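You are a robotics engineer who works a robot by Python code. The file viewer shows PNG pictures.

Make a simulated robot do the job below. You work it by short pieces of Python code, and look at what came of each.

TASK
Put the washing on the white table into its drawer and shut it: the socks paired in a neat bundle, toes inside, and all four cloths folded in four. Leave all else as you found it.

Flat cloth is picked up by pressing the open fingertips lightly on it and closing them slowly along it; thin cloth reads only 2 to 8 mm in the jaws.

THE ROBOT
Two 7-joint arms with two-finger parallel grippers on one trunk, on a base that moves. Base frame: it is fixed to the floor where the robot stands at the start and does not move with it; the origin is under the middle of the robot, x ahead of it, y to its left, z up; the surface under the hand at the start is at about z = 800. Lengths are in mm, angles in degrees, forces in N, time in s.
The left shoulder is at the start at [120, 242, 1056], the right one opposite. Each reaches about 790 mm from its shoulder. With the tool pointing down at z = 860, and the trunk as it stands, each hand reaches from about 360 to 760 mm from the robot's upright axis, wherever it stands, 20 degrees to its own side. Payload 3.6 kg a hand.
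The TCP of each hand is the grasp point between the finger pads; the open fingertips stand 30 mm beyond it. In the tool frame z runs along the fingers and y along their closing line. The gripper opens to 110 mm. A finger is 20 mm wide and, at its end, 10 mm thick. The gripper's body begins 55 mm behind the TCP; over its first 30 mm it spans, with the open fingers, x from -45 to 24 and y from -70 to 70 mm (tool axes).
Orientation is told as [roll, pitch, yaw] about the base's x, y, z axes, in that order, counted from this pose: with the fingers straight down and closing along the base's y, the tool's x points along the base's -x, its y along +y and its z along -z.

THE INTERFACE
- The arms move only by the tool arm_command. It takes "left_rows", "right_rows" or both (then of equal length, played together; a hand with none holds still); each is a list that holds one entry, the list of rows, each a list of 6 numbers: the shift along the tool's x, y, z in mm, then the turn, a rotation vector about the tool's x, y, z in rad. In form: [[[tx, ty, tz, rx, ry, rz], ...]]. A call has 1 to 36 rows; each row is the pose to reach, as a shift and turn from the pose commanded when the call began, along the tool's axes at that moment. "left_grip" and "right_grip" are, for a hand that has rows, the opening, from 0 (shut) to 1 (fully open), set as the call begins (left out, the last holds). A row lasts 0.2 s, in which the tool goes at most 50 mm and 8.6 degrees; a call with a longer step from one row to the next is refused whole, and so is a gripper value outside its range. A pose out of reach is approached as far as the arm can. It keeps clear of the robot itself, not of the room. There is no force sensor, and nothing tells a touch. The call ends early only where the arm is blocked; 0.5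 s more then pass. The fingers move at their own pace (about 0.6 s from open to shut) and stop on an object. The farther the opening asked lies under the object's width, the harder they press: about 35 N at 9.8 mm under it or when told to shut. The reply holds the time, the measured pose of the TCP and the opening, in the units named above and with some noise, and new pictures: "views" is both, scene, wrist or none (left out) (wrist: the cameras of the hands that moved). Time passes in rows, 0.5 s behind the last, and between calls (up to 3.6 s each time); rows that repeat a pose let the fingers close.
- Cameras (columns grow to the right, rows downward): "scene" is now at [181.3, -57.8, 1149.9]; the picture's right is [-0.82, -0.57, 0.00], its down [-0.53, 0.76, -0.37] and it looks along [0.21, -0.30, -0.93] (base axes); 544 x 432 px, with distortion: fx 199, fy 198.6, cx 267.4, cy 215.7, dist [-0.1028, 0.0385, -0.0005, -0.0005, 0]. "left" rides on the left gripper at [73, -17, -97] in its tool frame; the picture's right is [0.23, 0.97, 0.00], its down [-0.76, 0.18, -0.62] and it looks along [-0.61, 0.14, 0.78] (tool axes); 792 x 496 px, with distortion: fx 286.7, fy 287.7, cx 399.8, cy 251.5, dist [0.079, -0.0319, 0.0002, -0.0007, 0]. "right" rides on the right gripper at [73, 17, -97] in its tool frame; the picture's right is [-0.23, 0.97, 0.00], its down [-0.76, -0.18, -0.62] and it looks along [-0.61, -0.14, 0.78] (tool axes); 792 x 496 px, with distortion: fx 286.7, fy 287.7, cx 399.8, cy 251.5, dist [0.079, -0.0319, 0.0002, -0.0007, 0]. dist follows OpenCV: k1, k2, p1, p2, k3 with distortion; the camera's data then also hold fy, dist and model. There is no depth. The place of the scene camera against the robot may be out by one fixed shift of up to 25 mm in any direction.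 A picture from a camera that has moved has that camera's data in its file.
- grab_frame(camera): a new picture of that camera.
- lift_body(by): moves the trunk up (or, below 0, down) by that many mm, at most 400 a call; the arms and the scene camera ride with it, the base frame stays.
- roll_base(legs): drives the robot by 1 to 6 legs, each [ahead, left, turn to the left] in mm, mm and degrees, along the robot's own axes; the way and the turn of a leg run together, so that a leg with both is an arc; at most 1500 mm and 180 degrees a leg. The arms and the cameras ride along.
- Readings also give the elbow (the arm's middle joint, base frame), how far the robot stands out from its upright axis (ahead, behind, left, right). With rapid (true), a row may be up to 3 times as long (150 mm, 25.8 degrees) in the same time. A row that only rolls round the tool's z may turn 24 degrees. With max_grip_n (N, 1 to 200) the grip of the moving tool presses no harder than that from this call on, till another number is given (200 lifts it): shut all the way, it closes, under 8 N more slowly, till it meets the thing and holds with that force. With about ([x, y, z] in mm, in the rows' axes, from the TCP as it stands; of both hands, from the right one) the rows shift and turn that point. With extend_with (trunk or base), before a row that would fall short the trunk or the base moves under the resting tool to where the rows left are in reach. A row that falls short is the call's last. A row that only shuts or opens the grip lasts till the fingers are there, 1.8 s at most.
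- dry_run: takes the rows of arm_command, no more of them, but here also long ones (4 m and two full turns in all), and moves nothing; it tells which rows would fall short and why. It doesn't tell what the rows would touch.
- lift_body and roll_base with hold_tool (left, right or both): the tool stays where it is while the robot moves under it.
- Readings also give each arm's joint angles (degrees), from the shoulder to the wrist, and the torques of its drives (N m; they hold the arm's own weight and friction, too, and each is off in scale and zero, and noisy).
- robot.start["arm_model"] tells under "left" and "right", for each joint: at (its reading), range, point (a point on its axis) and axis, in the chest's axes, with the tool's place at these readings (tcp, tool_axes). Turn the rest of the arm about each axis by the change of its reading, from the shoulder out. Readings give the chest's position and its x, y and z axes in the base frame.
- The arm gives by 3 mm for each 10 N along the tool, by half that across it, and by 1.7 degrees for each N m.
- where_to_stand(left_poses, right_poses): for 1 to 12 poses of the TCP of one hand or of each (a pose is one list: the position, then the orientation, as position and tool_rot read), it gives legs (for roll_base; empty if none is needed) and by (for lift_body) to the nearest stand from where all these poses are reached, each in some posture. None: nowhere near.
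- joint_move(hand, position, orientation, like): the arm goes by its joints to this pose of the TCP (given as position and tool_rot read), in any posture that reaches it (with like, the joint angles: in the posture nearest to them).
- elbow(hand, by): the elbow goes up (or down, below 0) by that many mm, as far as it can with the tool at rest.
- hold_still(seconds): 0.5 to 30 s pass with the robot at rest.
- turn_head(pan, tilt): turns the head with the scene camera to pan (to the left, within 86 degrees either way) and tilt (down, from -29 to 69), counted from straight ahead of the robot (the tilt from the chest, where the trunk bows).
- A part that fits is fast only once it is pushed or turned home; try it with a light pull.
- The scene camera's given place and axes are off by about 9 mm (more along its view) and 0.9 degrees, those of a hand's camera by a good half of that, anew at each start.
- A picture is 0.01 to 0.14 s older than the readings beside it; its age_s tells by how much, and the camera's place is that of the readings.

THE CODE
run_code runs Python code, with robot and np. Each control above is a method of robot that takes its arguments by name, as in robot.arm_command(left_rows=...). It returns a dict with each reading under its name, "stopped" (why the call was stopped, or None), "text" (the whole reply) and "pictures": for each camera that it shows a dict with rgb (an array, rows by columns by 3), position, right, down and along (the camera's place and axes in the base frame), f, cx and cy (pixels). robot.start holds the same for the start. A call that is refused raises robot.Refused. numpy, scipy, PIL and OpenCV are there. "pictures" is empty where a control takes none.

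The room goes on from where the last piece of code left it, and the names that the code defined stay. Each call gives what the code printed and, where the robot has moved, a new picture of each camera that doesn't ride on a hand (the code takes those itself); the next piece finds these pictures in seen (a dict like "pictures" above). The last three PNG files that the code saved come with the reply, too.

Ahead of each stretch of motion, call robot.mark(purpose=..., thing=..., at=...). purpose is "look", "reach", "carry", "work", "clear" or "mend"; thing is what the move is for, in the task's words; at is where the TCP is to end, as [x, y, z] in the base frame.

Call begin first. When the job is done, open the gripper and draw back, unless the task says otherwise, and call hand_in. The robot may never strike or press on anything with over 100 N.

Request:
begin()

```text
The code runs in /workdir/runs/start0.
time: 0.0
left_position: [454.1, 16.5, 921.0]
left_tool_rot: [-0.1, 0.2, 0.2]
left_grip_width: 110.0
left_joint angles: [113.1, 16.8, -87.2, 106.4, -119.6, 113.3, -127.2]
left_joint torques: [14.76, 0.05, 8.11, -0.95, -0.03, 0.06, -0.08]
left_elbow: [425.2, 302.3, 1095.1]
right_position: [426.3, -384.7, 922.9]
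right_tool_rot: [0.0, 0.0, -0.2]
right_grip_width: 110.0
right_joint angles: [-0.9, 109.5, 18.0, 122.1, -103.2, 96.0, -172.3]
right_joint torques: [8.2, 8.49, 6.11, -1.56, -0.03, 0.0, 0.03]
right_elbow: [182.7, -533.5, 1157.0]
trunk travel left (down, up): [-175.0, 588.0]
robot x, y, heading: [3.3, 1.1, -0.0]
stands out: [514.0, 270.0, 356.0, 609.0]
chest position: [102.3, -0.7, 1061.8]
chest axes: [[0.9595, 0.0, -0.2819], [0.0, 1.0, 0.0002], [0.2819, -0.0002, 0.9595]]
head pan, tilt: [-55.1, 68.4]
at 0 s; pictures: scene
```

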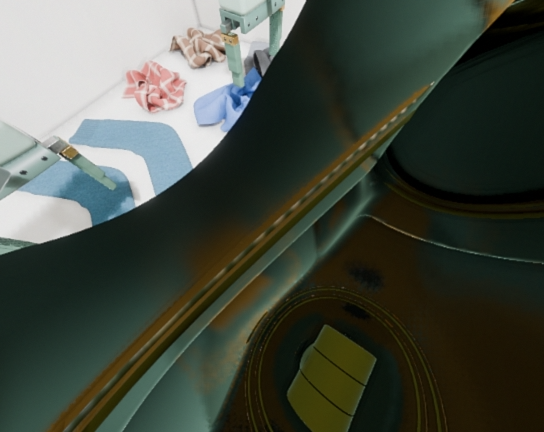

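```python
from PIL import Image
import json
print({k:(v if k not in('pictures','text') else None) for k,v in robot.start.items()})
robot.mark(purpose="look", thing="washing on the white table", at=[454,16,921])
r=robot.turn_head(pan=-10, tilt=45)
print(r['text'])
def save(p,name,scale=1):
    im=Image.fromarray(np.asarray(p['rgb']).astype(np.uint8))
    if scale!=1: im=im.resize((int(im.width*scale),int(im.height*scale)),Image.LANCZOS)
    im.save(name)
S=r['pictures']['scene']
save(S,'s.png',2)
L=robot.grab_frame(camera='left'); R=robot.grab_frame(camera='right')
print(L['text'])
save(L['pictures']['left'],'l.png',1.5); save(R['pictures']['right'],'r.png',1.5)
print({k:v for k,v in S.items() if k!='rgb'})
```

```text
{'stopped': None, 'text': None, 'time': 0.0, 'left_position': [454.1, 16.5, 921.0], 'left_tool_rot': [-0.1, 0.2, 0.2], 'left_grip_width': 110.0, 'left_joint angles': [113.1, 16.8, -87.2, 106.4, -119.6, 113.3, -127.2], 'left_joint torques': [14.76, 0.05, 8.11, -0.95, -0.03, 0.06, -0.08], 'left_elbow': [425.2, 302.3, 1095.1], 'right_position': [426.3, -384.7, 922.9], 'right_tool_rot': [0.0, 0.0, -0.2], 'right_grip_width': 110.0, 'right_joint angles': [-0.9, 109.5, 18.0, 122.1, -103.2, 96.0, -172.3], 'right_joint torques': [8.2, 8.49, 6.11, -1.56, -0.03, 0.0, 0.03], 'right_elbow': [182.7, -533.5, 1157.0], 'trunk travel left (down, up)': [-175.0, 588.0], 'robot x, y, heading': [3.3, 1.1, -0.0], 'stands out': [514.0, 270.0, 356.0, 609.0], 'chest position': [102.3, -0.7, 1061.8], 'chest axes': [[0.9595, 0.0, -0.2819], [0.0, 1.0, 0.0002], [0.2819, -0.0002, 0.9595]], 'head pan, tilt': [-55.1, 68.4], 'pictures': None, 'arm_model': {'left': {'at': [113.14, 16.81, -87.17, 106.39, -119.58, 113.34, -127.18], 'range': [[-66.0, 170.0], [-23.0, 147.0], [-147.0, 147.0], [2.0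, 144.0], [-164.0, 164.0], [-164.0, 164.0], [-172.0, 172.0]], 'point': [[19.3, 173.9, 0.1], [19.3, 241.9, 0.1], [101.7, 269.0, 35.3], [301.0, 304.2, 122.3], [326.5, 212.4, 138.4], [324.2, 16.8, 147.5], [339.6, 16.7, 94.7]], 'axis': [[0.0, -1.0, 0.0002], [-0.3936, 0.0002, 0.9193], [-0.88, -0.2892, -0.3767], [0.4062, -0.0474, -0.9125], [0.0122, 0.9988, -0.0464], [0.5205, 0.5257, 0.6728], [-0.2808, 0.0011, 0.9598]], 'slides': [False, False, False, False, False, False, False], 'tcp': [377.5, 16.6, -34.9], 'tool_axes': [[-0.9598, -0.0027, -0.2808], [-0.0022, 1.0, -0.0018], [0.2808, -0.0011, -0.9598]]}, 'right': {'at': [-0.92, 109.51, 18.03, 122.06, -103.23, 95.97, -172.33], 'range': [[-66.0, 170.0], [-23.0, 147.0], [-147.0, 147.0], [2.0, 144.0], [-164.0, 164.0], [-164.0, 164.0], [-172.0, 172.0]], 'point': [[19.3, -173.5, 0.2], [19.3, -241.5, 0.2], [19.7, -329.7, 31.4], [48.7, -532.6, 112.5], [138.0, -500.1, 130.3], [296.0, -385.0, 141.6], [311.5, -385.0, 88.8]], 'axis': [[0.0, -1.0, 0.0002], [-0.9999, 0.0001, 0.0154], [0.0051, -0.9426, 0.334], [-0.2956, 0.3177, 0.9009], [0.8069, 0.5878, 0.0575], [0.0312, 0.8582, -0.5124], [0.2819, -0.0002, -0.9594]], 'slides': [False, False, False, False, False, False, False], 'tcp': [349.6, -385.0, -40.7], 'tool_axes': [[-0.9594, 0.0012, -0.2819], [0.0012, 1.0, 0.0001], [0.2819, -0.0002, -0.9594]]}}}
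time: 1.5
left_position: [453.8, 16.4, 920.8]
left_tool_rot: [-0.1, 0.2, 0.2]
left_grip_width: 110.0
left_joint angles: [113.1, 16.8, -87.2, 106.4, -119.5, 113.3, -127.1]
left_joint torques: [14.72, 0.26, 7.71, -1.05, -0.03, -0.02, -0.07]
left_elbow: [425.2, 302.3, 1095.1]
right_position: [426.4, -384.4, 922.8]
right_tool_rot: [0.0, 0.1, -0.2]
right_grip_width: 110.0
right_joint angles: [-1.1, 109.6, 18.1, 122.0, -103.1, 95.9, -172.3]
right_joint torques: [8.14, 8.46, 5.96, -1.37, -0.01, 0.0, 0.02]
right_elbow: [180.5, -532.3, 1155.3]
trunk travel left (down, up): [-175.0, 588.0]
robot x, y, heading: [3.3, 1.1, -0.0]
stands out: [514.0, 270.0, 356.0, 609.0]
chest position: [102.3, -0.7, 1061.8]
chest axes: [[0.9595, 0.0, -0.2819], [0.0, 1.0, 0.0002], [0.2819, -0.0002, 0.9595]]
head pan, tilt: [-9.9, 45.1]
taken
{'position': array([ 247.4,  -18.9, 1186.7]), 'right': array([-1.727e-01, -9.850e-01, -1.000e-04]), 'down': array([-0.6975,  0.1224, -0.706 ]), 'along': array([ 0.6954, -0.1219, -0.7082]), 'f': 199.0, 'cx': 267.4, 'cy': 215.7, 'fy': 198.6, 'dist': array([-0.1028,  0.0385, -0.0005, -0.0005,  0.    ]), 'model': 'radial', 'age_s': 0.117}
at 2 s; pictures: scene, s.png, l.png, r.png
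```

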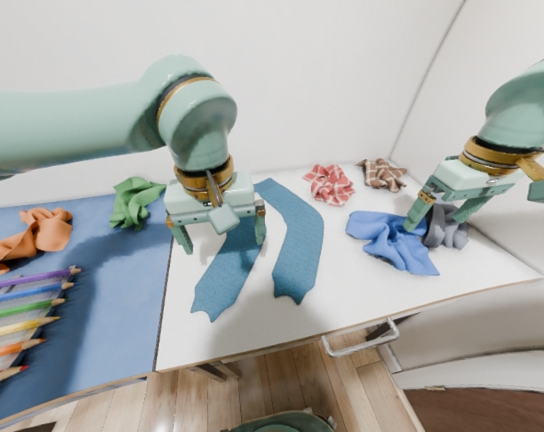

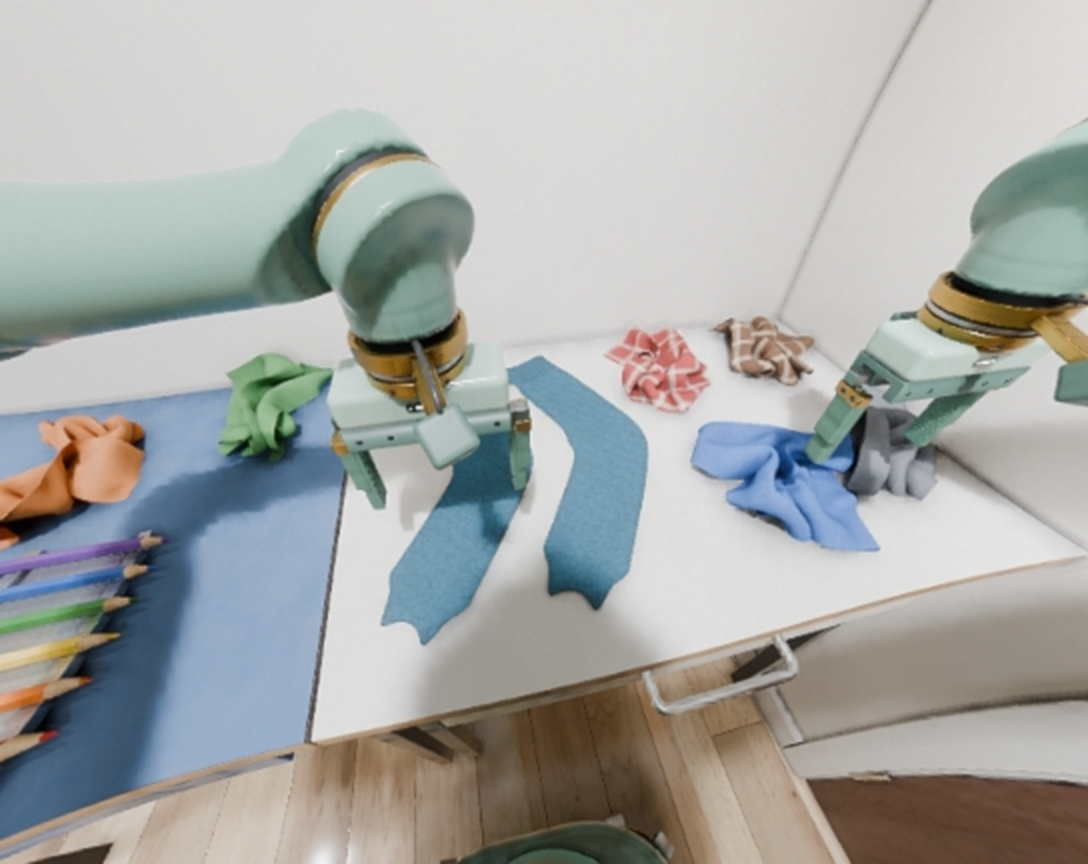

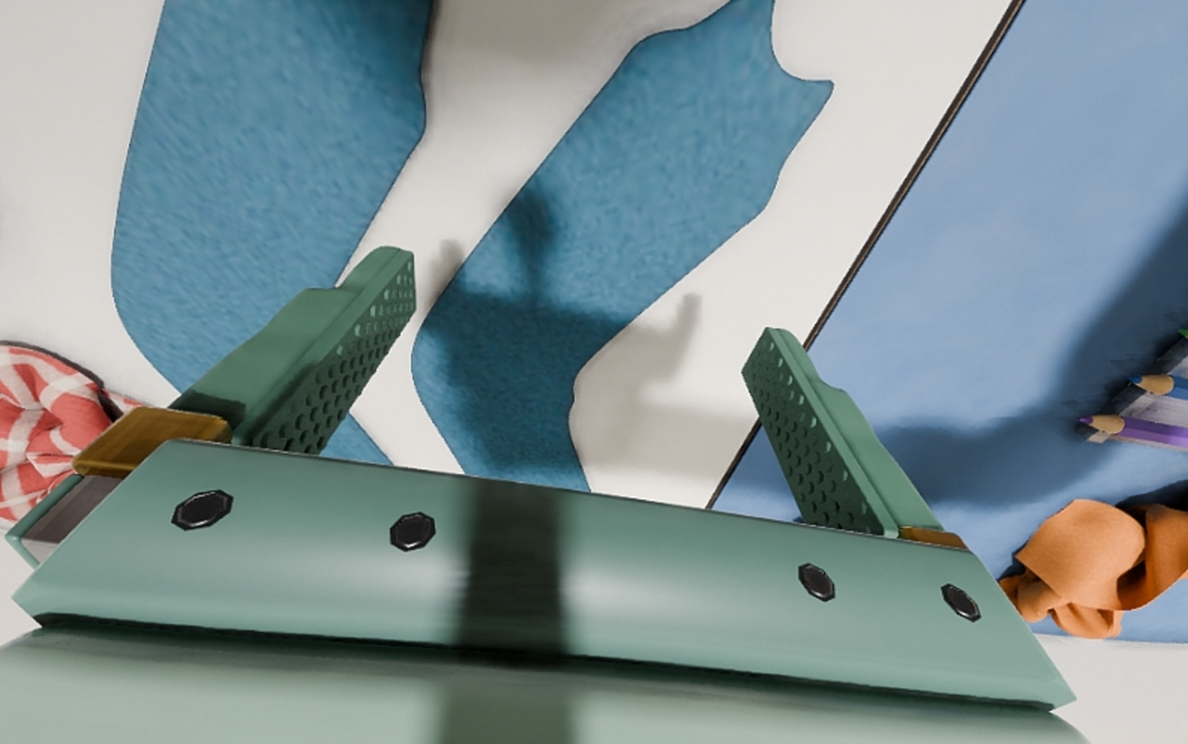

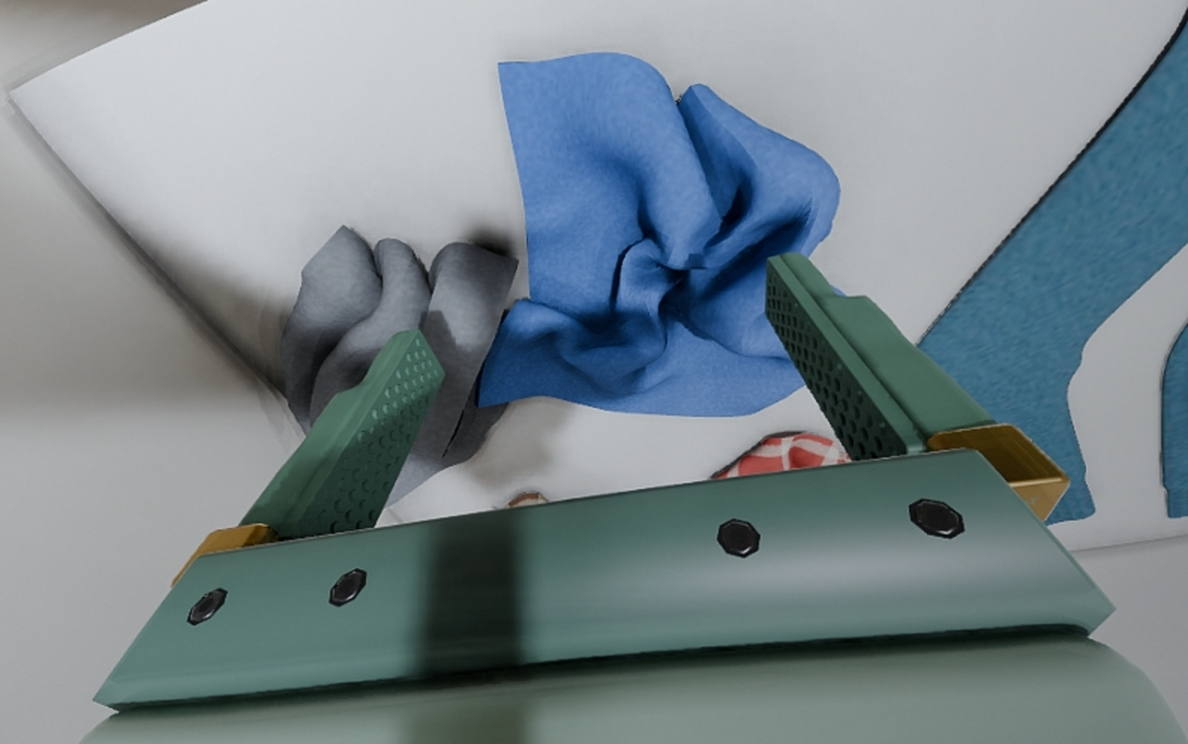

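```python
import cv2
from scipy.spatial.transform import Rotation as Rot
from PIL import ImageDraw
def camK(p):
    return np.array([[p['f'],0,p['cx']],[0,p.get('fy',p['f']),p['cy']],[0,0,1.]]), np.array(p.get('dist',np.zeros(5)),float)
def camR(p):
    return np.array([p['right'],p['down'],p['along']],float)
def proj(p,P):
    P=np.atleast_2d(np.array(P,float))
    c=(P-np.array(p['position']))@camR(p).T
    K,d=camK(p)
    z=np.maximum(c[:,2],1e-6)
    x=c[:,0]/z;y=c[:,1]/z
    r2=x*x+y*y
    k=1+d[0]*r2+d[1]*r2**2+d[4]*r2**3
    xd=x*k+2*d[2]*x*y+d[3]*(r2+2*x*x); yd=y*k+d[2]*(r2+2*y*y)+2*d[3]*x*y
    uv=np.stack([K[0,0]*xd+K[0,2],K[1,1]*yd+K[1,2]],1)
    lim=3.4 if d[1]<0 else 6
    uv[(c[:,2]<1)|(r2>lim)]=-1e4
    return uv
def ray(p,uv):
    K,d=camK(p)
    uv=np.atleast_2d(np.array(uv,float))
    n=cv2.undistortPointsIter(uv.reshape(-1,1,2),K,d,None,None,(cv2.TERM_CRITERIA_COUNT|cv2.TERM_CRITERIA_EPS,100,1e-9)).reshape(-1,2)
    v=np.c_[n,np.ones(len(n))]@camR(p)
    return v/np.linalg.norm(v,axis=1,keepdims=True)
def unproj(p,uv,z=800):
    v=ray(p,uv);o=np.array(p['position'],float)
    t=(z-o[2])/v[:,2]
    return o+v*t[:,None]
def tri(obs):
    A=np.zeros((3,3));b=np.zeros(3)
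    for p,uv in obs:
        v=ray(p,uv)[0];M=np.eye(3)-np.outer(v,v);A+=M;b+=M@np.array(p['position'])
    X=np.linalg.solve(A,b)
    return X,[float(np.linalg.norm(np.cross(X-np.array(p['position']),ray(p,uv)[0]))) for p,uv in obs]
def ortho(p,name=None,xr=(250,800),yr=(-700,200),z=800,s=1.4,grid=50,pts=None):
    # picture up = +x, picture left = +y
    H=int((xr[1]-xr[0])*s);W=int((yr[1]-yr[0])*s)
    X,Y=np.meshgrid(xr[1]-np.arange(H)/s,yr[1]-np.arange(W)/s,indexing='ij')
    uv=proj(p,np.c_[X.ravel(),Y.ravel(),np.full(X.size,z)]).astype(np.float32).reshape(H,W,2)
    im=cv2.remap(np.asarray(p['rgb']).astype(np.uint8),uv[...,0],uv[...,1],cv2.INTER_CUBIC)
    raw=im.copy()
    if grid:
        ov=im.copy()
        for x in range(int(np.ceil(xr[0]/grid))*grid,int(xr[1])+1,grid):
            v=int((xr[1]-x)*s);cv2.line(ov,(0,v),(W,v),(255,255,0),1)
        for y in range(int(np.ceil(yr[0]/grid))*grid,int(yr[1])+1,grid):
            u=int((yr[1]-y)*s);cv2.line(ov,(u,0),(u,H),(255,255,0),1)
        im=cv2.addWeighted(ov,0.35,im,0.65,0)
        for x in range(int(np.ceil(xr[0]/grid))*grid,int(xr[1])+1,grid):
            v=int((xr[1]-x)*s);cv2.putText(im,str(x),(2,v-2),cv2.FONT_HERSHEY_SIMPLEX,0.45,(255,0,0),1,cv2.LINE_AA)
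        for y in range(int(np.ceil(yr[0]/grid))*grid,int(yr[1])+1,grid):
            u=int((yr[1]-y)*s);cv2.putText(im,str(y),(u+2,H-4),cv2.FONT_HERSHEY_SIMPLEX,0.45,(255,0,0),1,cv2.LINE_AA)
    if pts is not None:
        for q in pts: cv2.circle(im,(int((yr[1]-q[1])*s),int((xr[1]-q[0])*s)),4,(255,0,255),-1)
    if name: Image.fromarray(im).save(name)
    return raw
L0=L['pictures']['left'];R0=R['pictures']['right'];S0=S
ortho(S0,'s.png');ortho(L0,'l.png');ortho(R0,'r.png')
# triangulate for table height
print(tri([(S0,(879/2,549/2)),(R0,(498/1.5,63/1.5))]))
print(tri([(S0,(381/2,624/2)),(L0,(833/1.5,82/1.5))]))
print(unproj(S0,[(311/2,742/2),(1087/2,555/2),(779/2,320/2),(350/2,400/2)]))
print(unproj(R0,[(8/1.5,92/1.5)]))
```

```text
(array([ 362.76785303, -404.61073199,  827.46553356]), [6.420062512989654, 6.420062512989639])
(array([381.42642266,  86.0552538 , 836.23224961]), [5.238806626844934, 5.238806626844946])
[[ 311.34108495  151.62804628  800.        ]
 [ 337.26505424 -640.66652732  800.        ]
 [ 855.24635172 -626.72258398  800.        ]
 [ 742.37276025  180.24189173  800.        ]]
[[ 317.36345553 -619.49471316  800.        ]]
at 2 s; pictures: s.png, l.png, r.png
```

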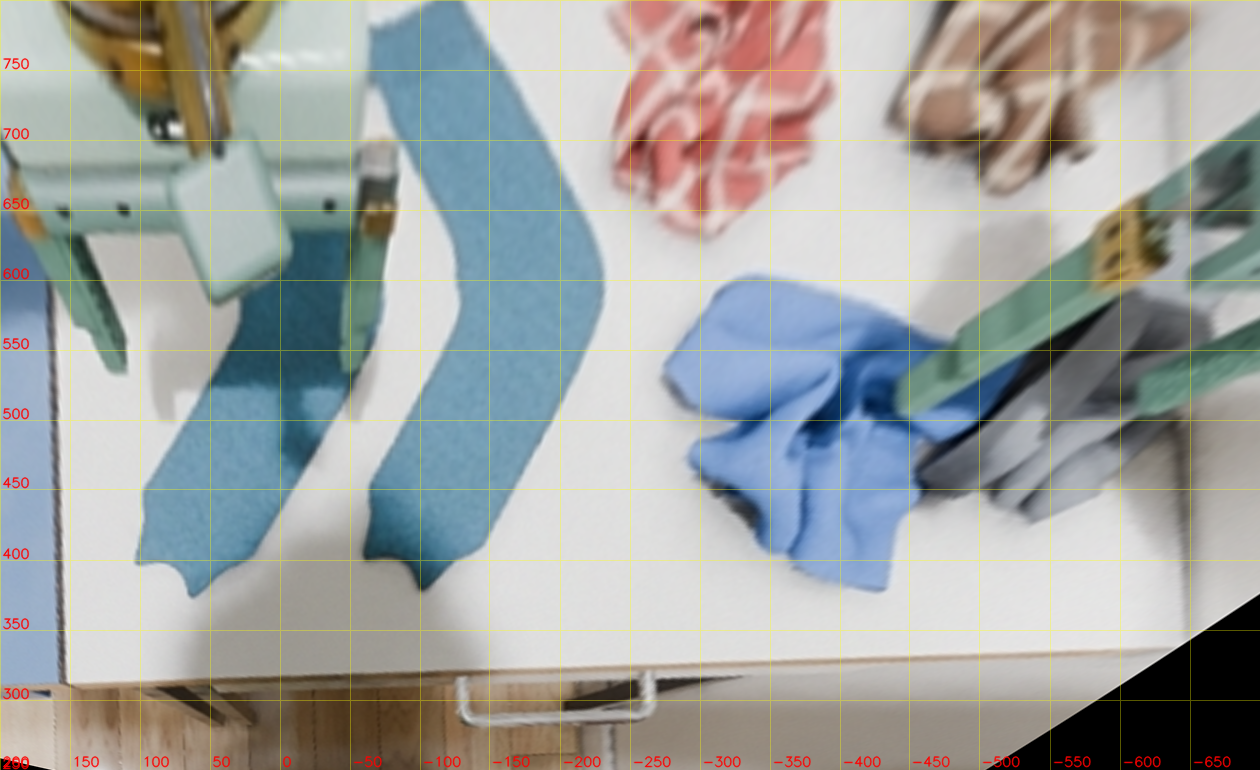

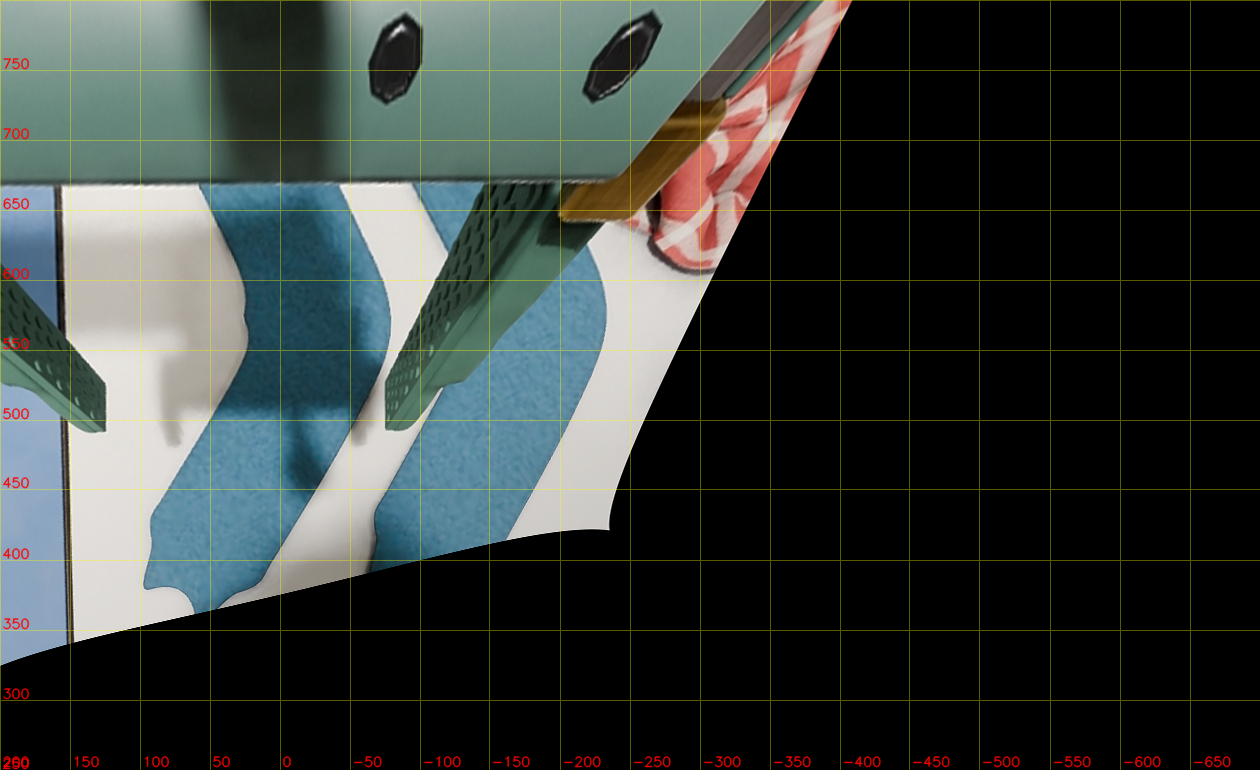

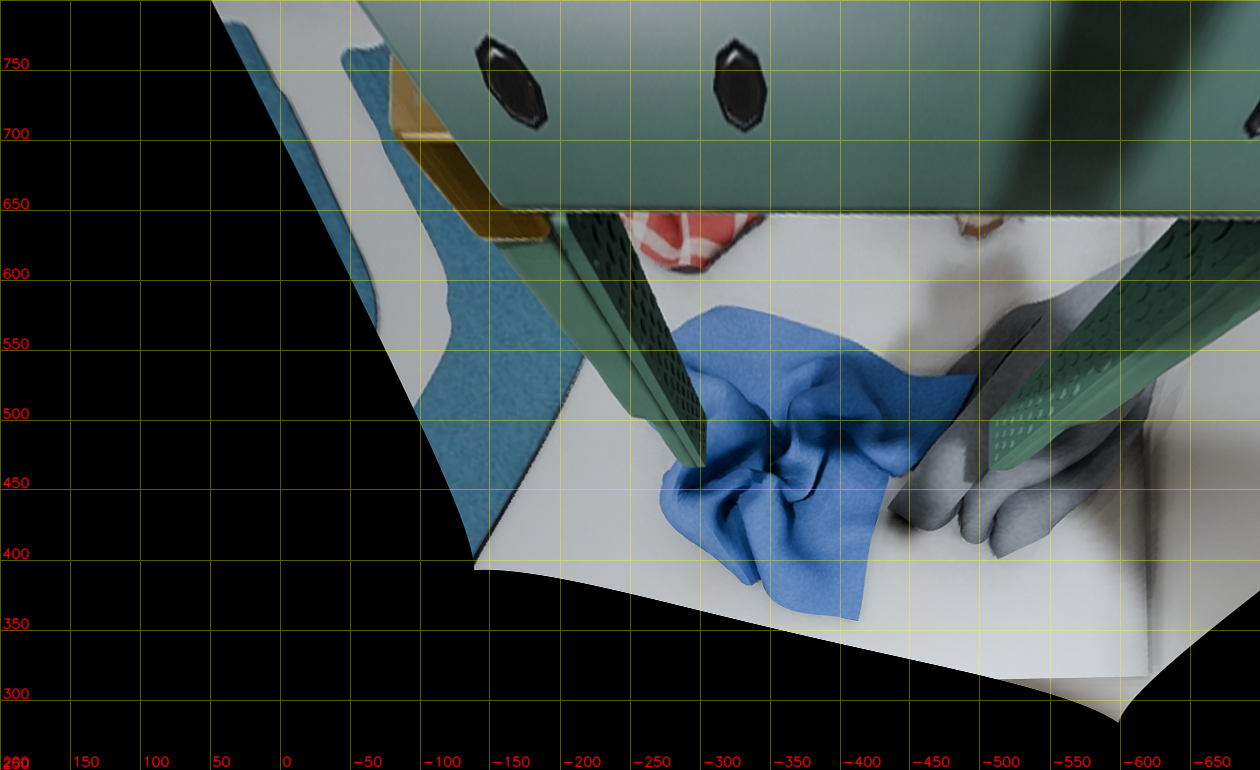

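```python
def crop(p,box,name,s=4,grid=None):
    im=Image.fromarray(np.asarray(p['rgb']).astype(np.uint8)).crop(box)
    im=im.resize((int(im.width*s),int(im.height*s)),Image.BICUBIC)
    if grid:
        d=ImageDraw.Draw(im)
        for u in range(int(np.ceil(box[0]/grid))*grid,box[2],grid):
            x=(u-box[0]+0.5)*s; d.line([(x,0),(x,8)],fill=(255,0,0)); d.text((x+2,8),str(u),fill=(255,0,0))
        for v in range(int(np.ceil(box[1]/grid))*grid,box[3],grid):
            y=(v-box[1]+0.5)*s; d.line([(0,y),(8,y)],fill=(255,0,0)); d.text((10,y-5),str(v),fill=(255,0,0))
    im.save(name)
def toolR(rpy):
    return Rot.from_euler('xyz',rpy,degrees=True).as_matrix()@np.diag([-1.,1,-1])
def fingerpts(pos,rpy,w):
    Rm=toolR(rpy);out=[]
    for sy in(-1,1):
        for dx in(-10,10):
            for dy in (0,10):
                out.append(np.array(pos)+Rm@np.array([dx,sy*(w/2+dy),30]))
    return np.array(out)
def overlay(p,P,name,s=2,box=None):
    im=Image.fromarray(np.asarray(p['rgb']).astype(np.uint8))
    if box is None: box=(0,0,im.width,im.height)
    im=im.crop(box);im=im.resize((int(im.width*s),int(im.height*s)),Image.BICUBIC)
    d=ImageDraw.Draw(im)
    for u,v in proj(p,P):
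        x=(u-box[0]+0.5)*s;y=(v-box[1]+0.5)*s
        d.ellipse([x-2,y-2,x+2,y+2],fill=(255,0,0))
    im.save(name)
FL=fingerpts(r['left_position'],r['left_tool_rot'],110);FR=fingerpts(r['right_position'],r['right_tool_rot'],110)
overlay(S0,np.r_[FL,FR],'s.png',4,(150,140,500,340))
overlay(L0,FL,'l.png',3,(200,100,600,330))
overlay(R0,FR,'r.png',3,(200,100,600,330))
print({k:v for k,v in L0.items() if k!='rgb'})
```

```text
{'position': array([ 3.828e+02, -8.000e-01,  1.019e+03]), 'right': array([-0.2298,  0.9732, -0.0011]), 'down': array([0.763 , 0.1809, 0.6206]), 'along': array([ 0.6042,  0.1418, -0.7842]), 'f': 286.7, 'cx': 399.8, 'cy': 251.5, 'fy': 287.7, 'dist': array([ 0.079 , -0.0319,  0.0002, -0.0007,  0.    ]), 'model': 'radial', 'age_s': 0.111}
at 2 s; pictures: s.png, l.png, r.png
```

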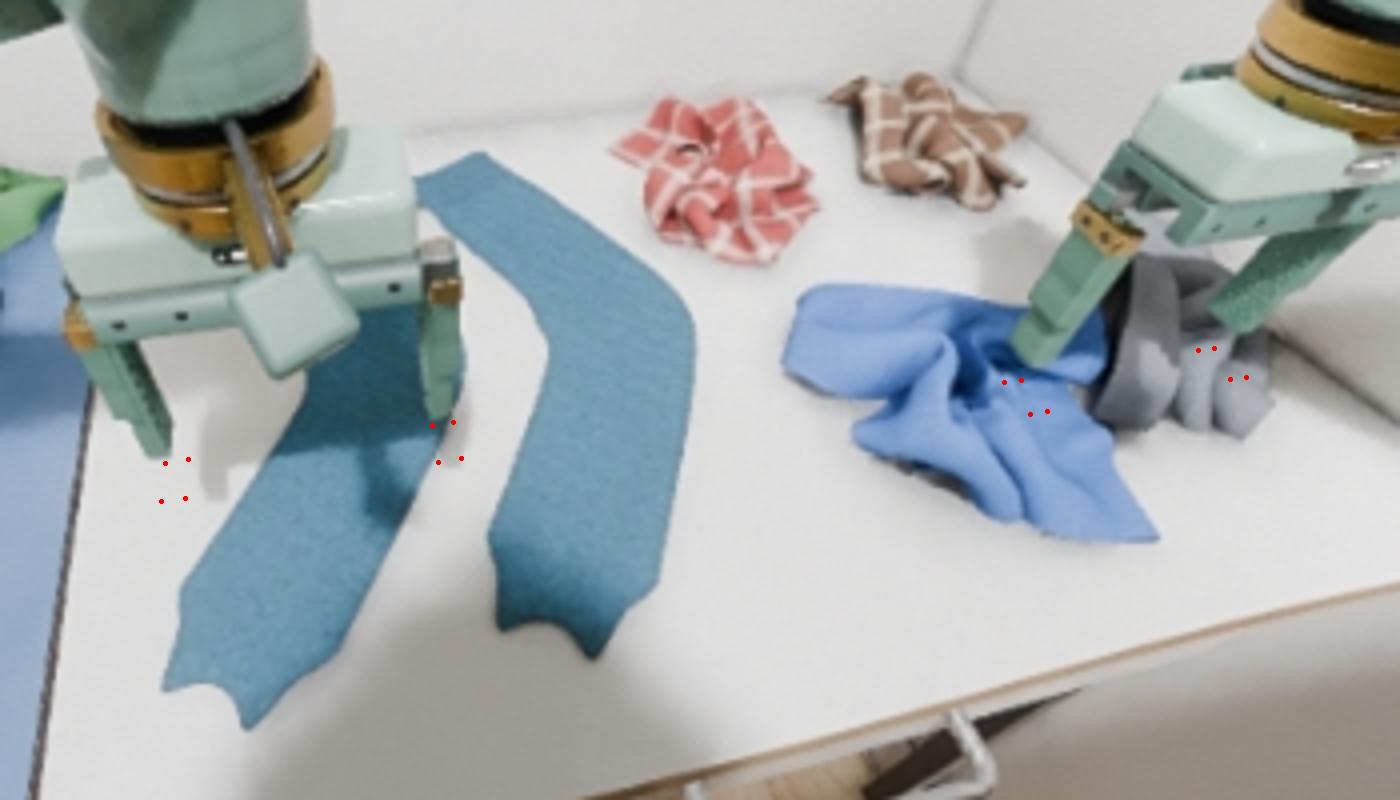

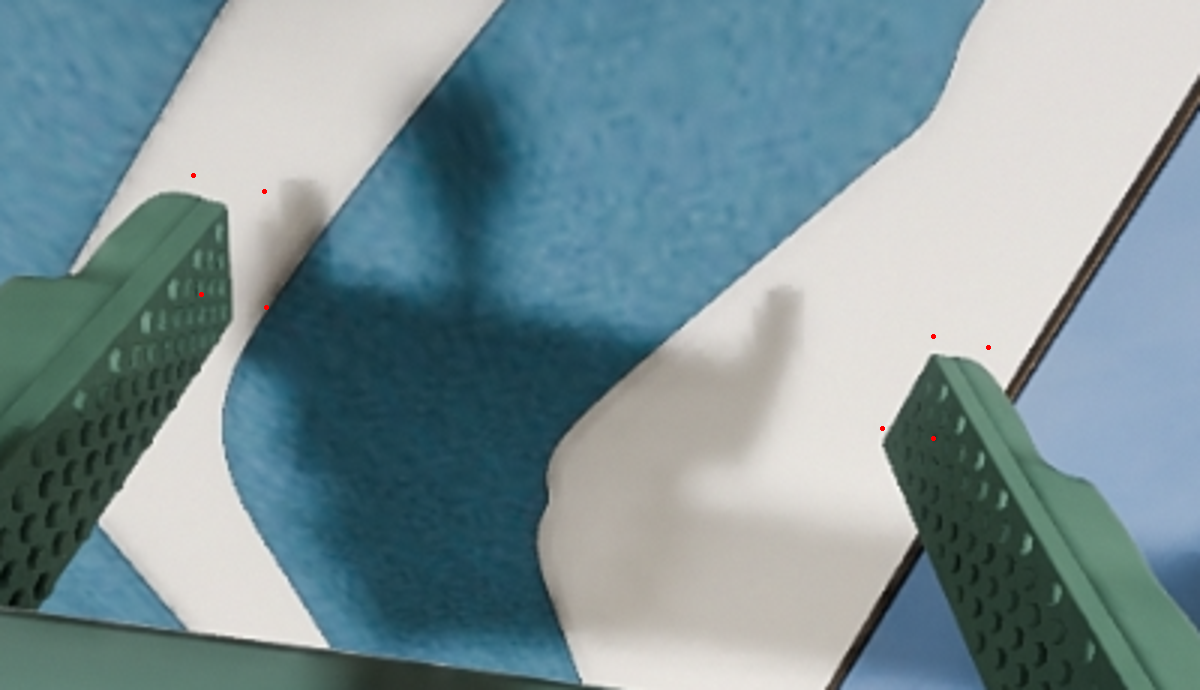

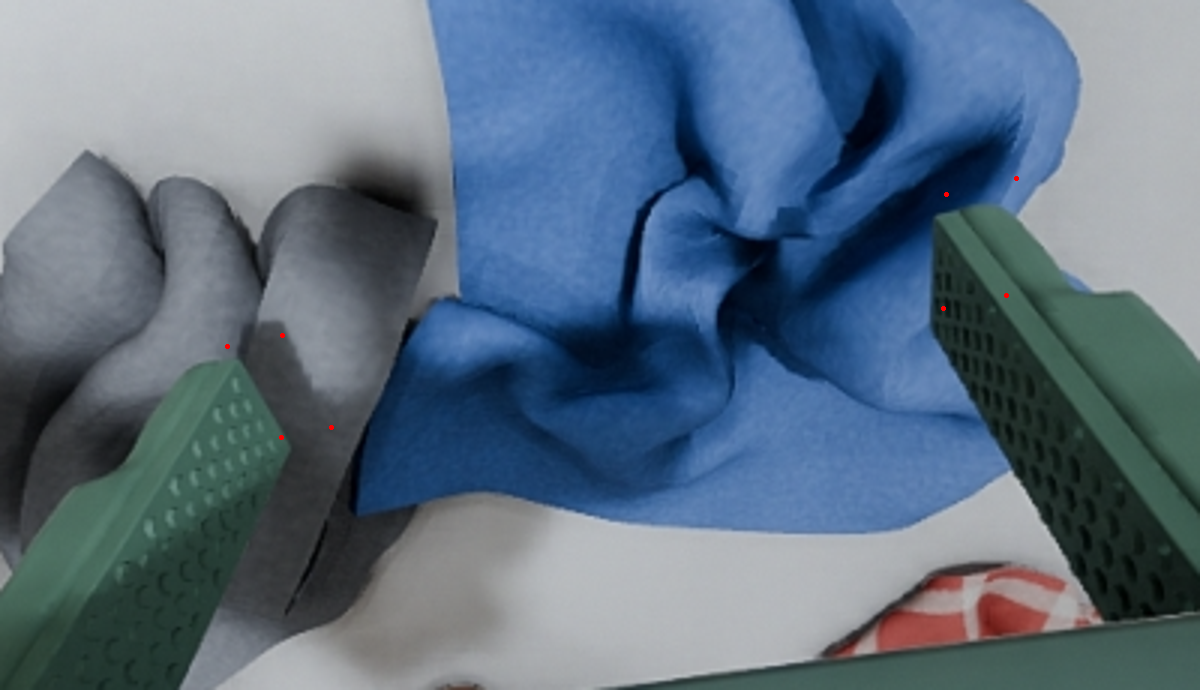

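```python
crop(S0,(160,200,340,340),'a.png',7,10)
crop(S0,(330,150,544,340),'b.png',6,10)
crop(R0,(560,150,792,400),'c.png',4,20)
```

```text
at 2 s; pictures: a.png, b.png, c.png
```

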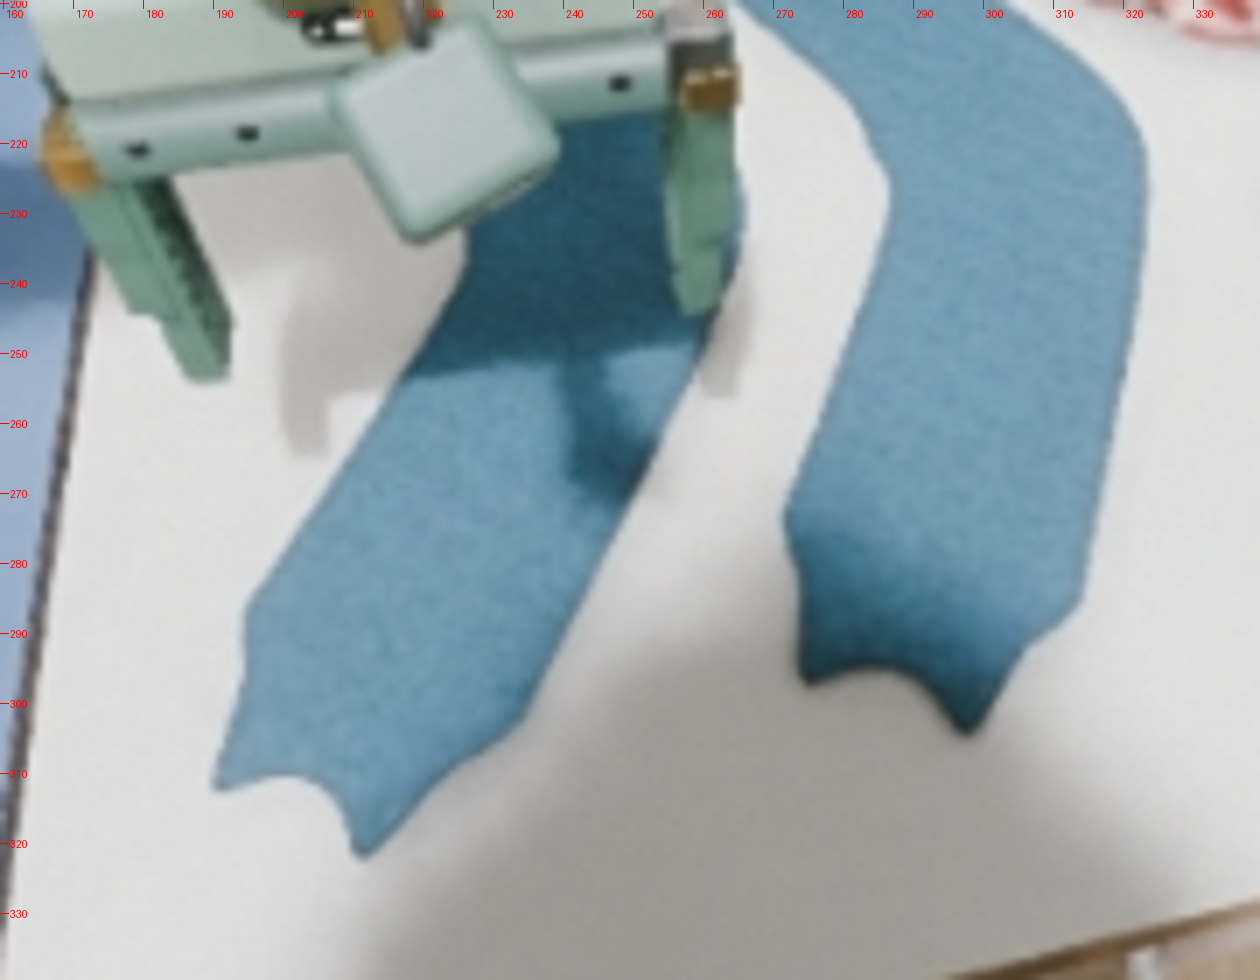

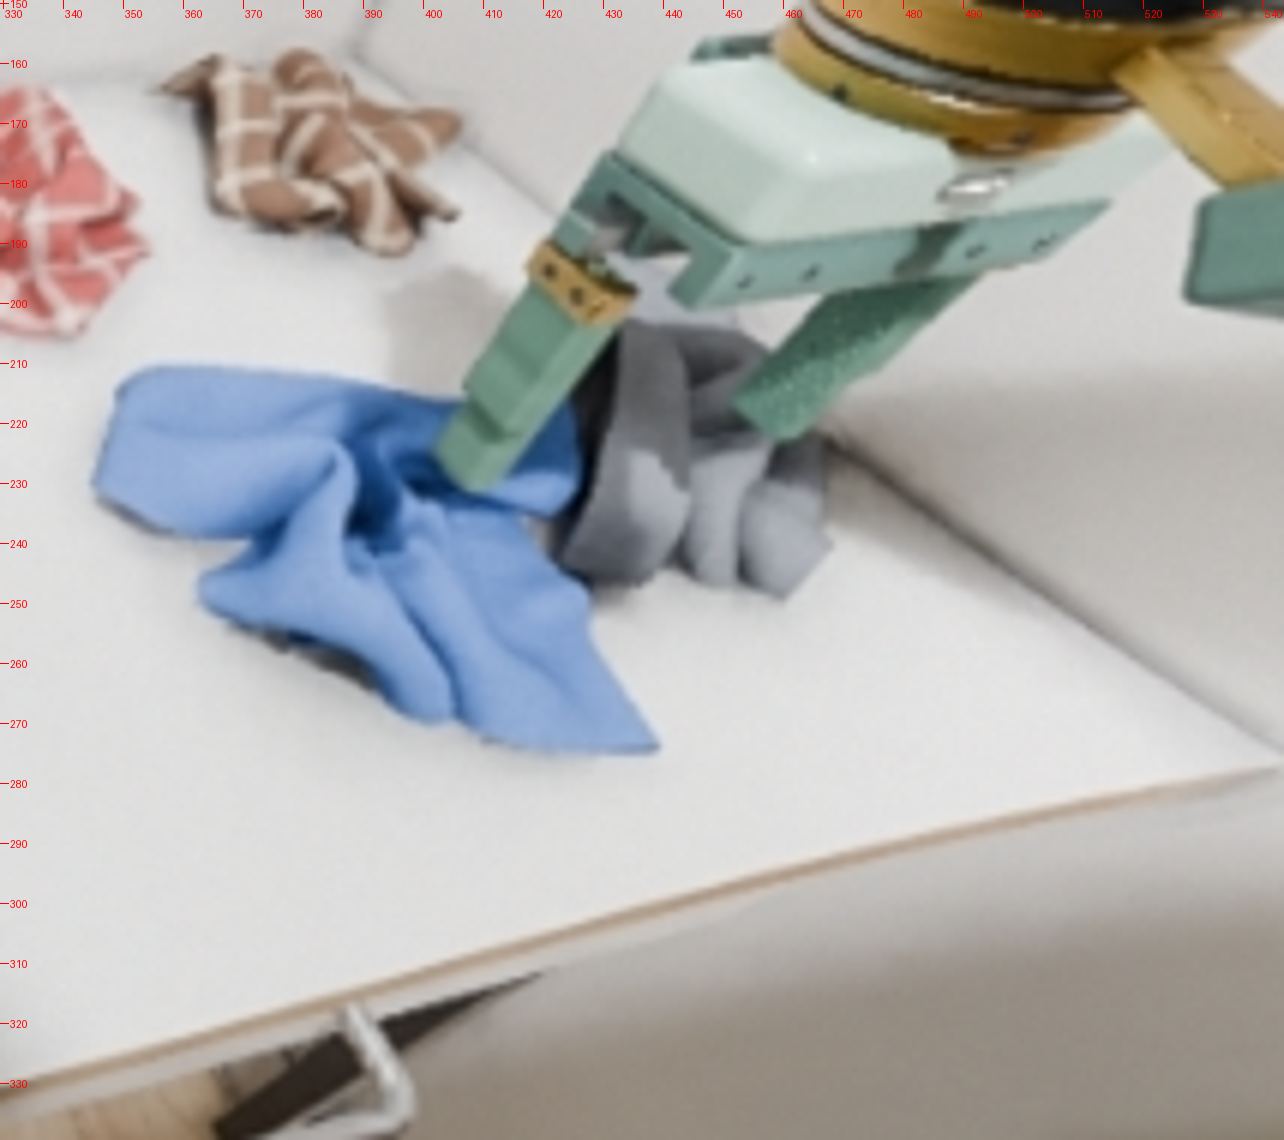

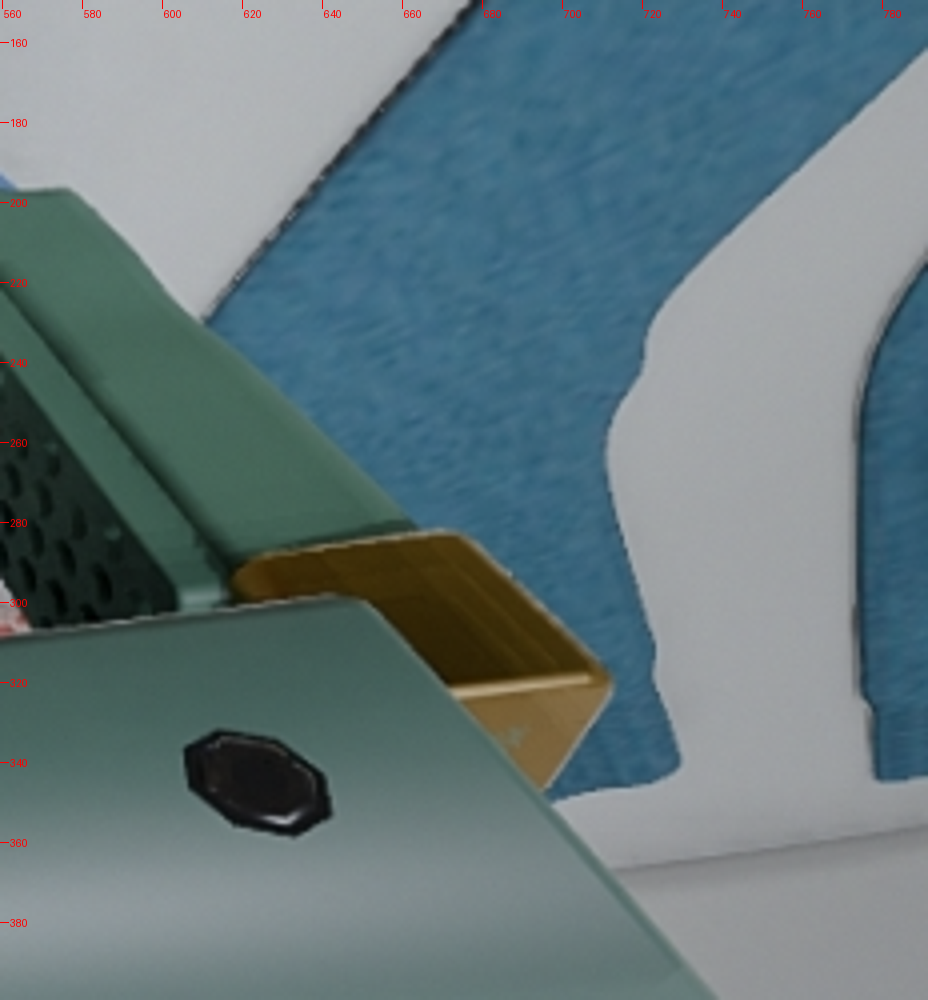

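```python
from scipy.optimize import least_squares
from scipy.spatial import cKDTree
from scipy import ndimage as ndi
np.set_printoptions(precision=1,suppress=True,linewidth=160)
def corr(p,c):
    q=dict(p);Rc=camR(p)  # rows right,down,along
    q['position']=np.array(p['position'],float)+Rc.T@c[:3]
    Rn=Rot.from_rotvec(np.radians(c[3:6])).as_matrix().T@Rc
    u,_,vt=np.linalg.svd(Rn);Rn=u@vt
    q['right'],q['down'],q['along']=Rn
    return q
def sockmask(p):
    im=cv2.resize(np.asarray(p['rgb']).astype(np.uint8),None,fx=3,fy=3,interpolation=cv2.INTER_CUBIC)
    h=cv2.cvtColor(im,cv2.COLOR_RGB2HSV)
    return h,im
def sockcont(p,sthr):
    h,im=sockmask(p)
    m=((h[...,0]>=95)&(h[...,0]<=104)&(h[...,1]>sthr)).astype(np.uint8)
    m=cv2.morphologyEx(m,cv2.MORPH_OPEN,np.ones((5,5)))
    cs,_=cv2.findContours(m,cv2.RETR_EXTERNAL,cv2.CHAIN_APPROX_NONE)
    cs=[c[:,0] for c in cs if cv2.contourArea(c)>5000]
    P=np.concatenate(cs)
    green=ndi.binary_dilation((h[...,0]>40)&(h[...,0]<90)&(h[...,1]>25)|((h[...,0]<30)&(h[...,1]>120)),iterations=10)
    ok=~green[P[:,1],P[:,0]]&(P[:,0]>6)&(P[:,1]>6)&(P[:,0]<m.shape[1]-6)
    return (P[ok]+0.5)/3-0.5
cS=sockcont(S0,45);cL=sockcont(L0,65);cR=sockcont(R0,65)
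print(len(cS),len(cL),len(cR))
def tipin(pos,rpy,sy,dx,w=110): return np.array(pos)+toolR(rpy)@np.array([dx,sy*w/2,30])
lp,lr,rp,rr=r['left_position'],r['left_tool_rot'],r['right_position'],r['right_tool_rot']
c3=lambda x,y:(200+x/3-.5,100+y/3-.5)
obsL=[(tipin(lp,lr,-1,10),c3(226,205)),(tipin(lp,lr,-1,-10),c3(231,318)),(tipin(lp,lr,1,10),c3(934,355)),(tipin(lp,lr,1,-10),c3(884,443))]
obsR=[(tipin(rp,rr,-1,10),c3(238,360)),(tipin(rp,rr,-1,-10),c3(289,447)),(tipin(rp,rr,1,10),c3(935,216)),(tipin(rp,rr,1,-10),c3(932,325))]
obsS=[(tipin(lp,lr,1,10),(192.2,253.5)),(tipin(lp,lr,1,-10),(192.6,245.5)),(tipin(lp,lr,-1,10),(256.6,244.4)),(tipin(rp,rr,-1,-10),(451.7,216.7)),(tipin(rp,rr,-1,10),(458.8,222.8)),(tipin(rp,rr,1,10),(411.2,231.2))]
pairs=[('L',(189.9,312.4),(833/1.5-.5,82/1.5-.5)),('R',(439.5,274.0),(498/1.5-.5,63/1.5-.5)),('R',(460,249.5),(345/1.5-.5,226/1.5-.5))]
def resid(x,use=True):
    s=corr(S0,x[:6]);l=corr(L0,x[6:12]);rr_=corr(R0,x[12:18]);z=x[18]
    o=[]
    for cam,ob,w in((s,obsS,1),(l,obsL,0.7),(rr_,obsR,0.7)):
        for P,uv in ob:o+=list((proj(cam,P)[0]-uv)*w)
    for n,a,b in pairs:o+=list(np.array(tri([(s,a),(l if n=='L' else rr_,b)])[1])*1.0)
    o+=list(x[:3]/18)+list(x[3:6]/0.6)+list(x[6:9]/3.5)+list(x[9:12]/0.35)+list(x[12:15]/3.5)+list(x[15:18]/0.35)+[(z-800)/10]
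    if use:
        T=cKDTree(unproj(s,cS,z+3)[:,:2])
        for cam,c in((l,cL),(rr_,cR)):
            d,_=T.query(unproj(cam,c[::25],z+3)[:,:2]);o+=list(np.minimum(d,cap)*0.2)
    return np.array(o)
x=np.zeros(19);x[18]=800
x=least_squares(resid,x,args=(False,)).x;print(x)
for cap in(12,6,4):
    res=least_squares(resid,x,diff_step=None);x=res.x;print(x,res.cost)
print(res.fun[:34])
CAL={'scene':x[:6],'left':x[6:12],'right':x[12:18]};ZT=x[18]
a=ortho(corr(S0,CAL['scene']),'s.png',xr=(250,880),z=ZT)
b=ortho(corr(L0,CAL['left']),None,xr=(250,880),z=ZT);c=ortho(corr(R0,CAL['right']),None,xr=(250,880),z=ZT)
Image.fromarray((a*.5+b*.5).astype(np.uint8)).save('l.png');Image.fromarray((a*.5+c*.5).astype(np.uint8)).save('r.png')
```

```text
1405 4046 1908
[  6.1  18.6   6.8  -0.2  -0.2   0.4   2.4  -3.4   6.8   0.    0.    0.1   4.   -4.3   6.8   0.    0.2  -0.  800. ]
[  7.7  19.8   4.5   0.1  -0.4   0.6   2.3  -3.6   6.9  -0.1   0.    0.1   4.6  -3.9   7.1   0.2   0.   -0.3 796.2] 214.48596130643918
[  7.5  19.3   4.6  -0.   -0.4   0.5   2.3  -3.5   6.9  -0.    0.    0.1   4.6  -4.    7.1   0.2   0.   -0.2 796.4] 68.24417934348155
[  7.2  19.4   4.9   0.   -0.4   0.5   2.3  -3.5   6.9  -0.    0.    0.1   4.4  -4.1   7.    0.1   0.1  -0.2 796.6] 40.232576019459216
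[ 0.1  0.5  0.6 -0.8 -0.1  0.2 -1.2 -0.4 -0.1  0.5  0.6  0.1  0.3 -0.9  0.5  0.9  0.1 -0.9 -0.7  0.8 -0.1 -1.1  0.8  0.7 -0.3 -0.9 -0.2  1.2  0.8  0.8  0.1
  0.1  0.1  0.1]
at 2 s; pictures: s.png, l.png, r.png
```

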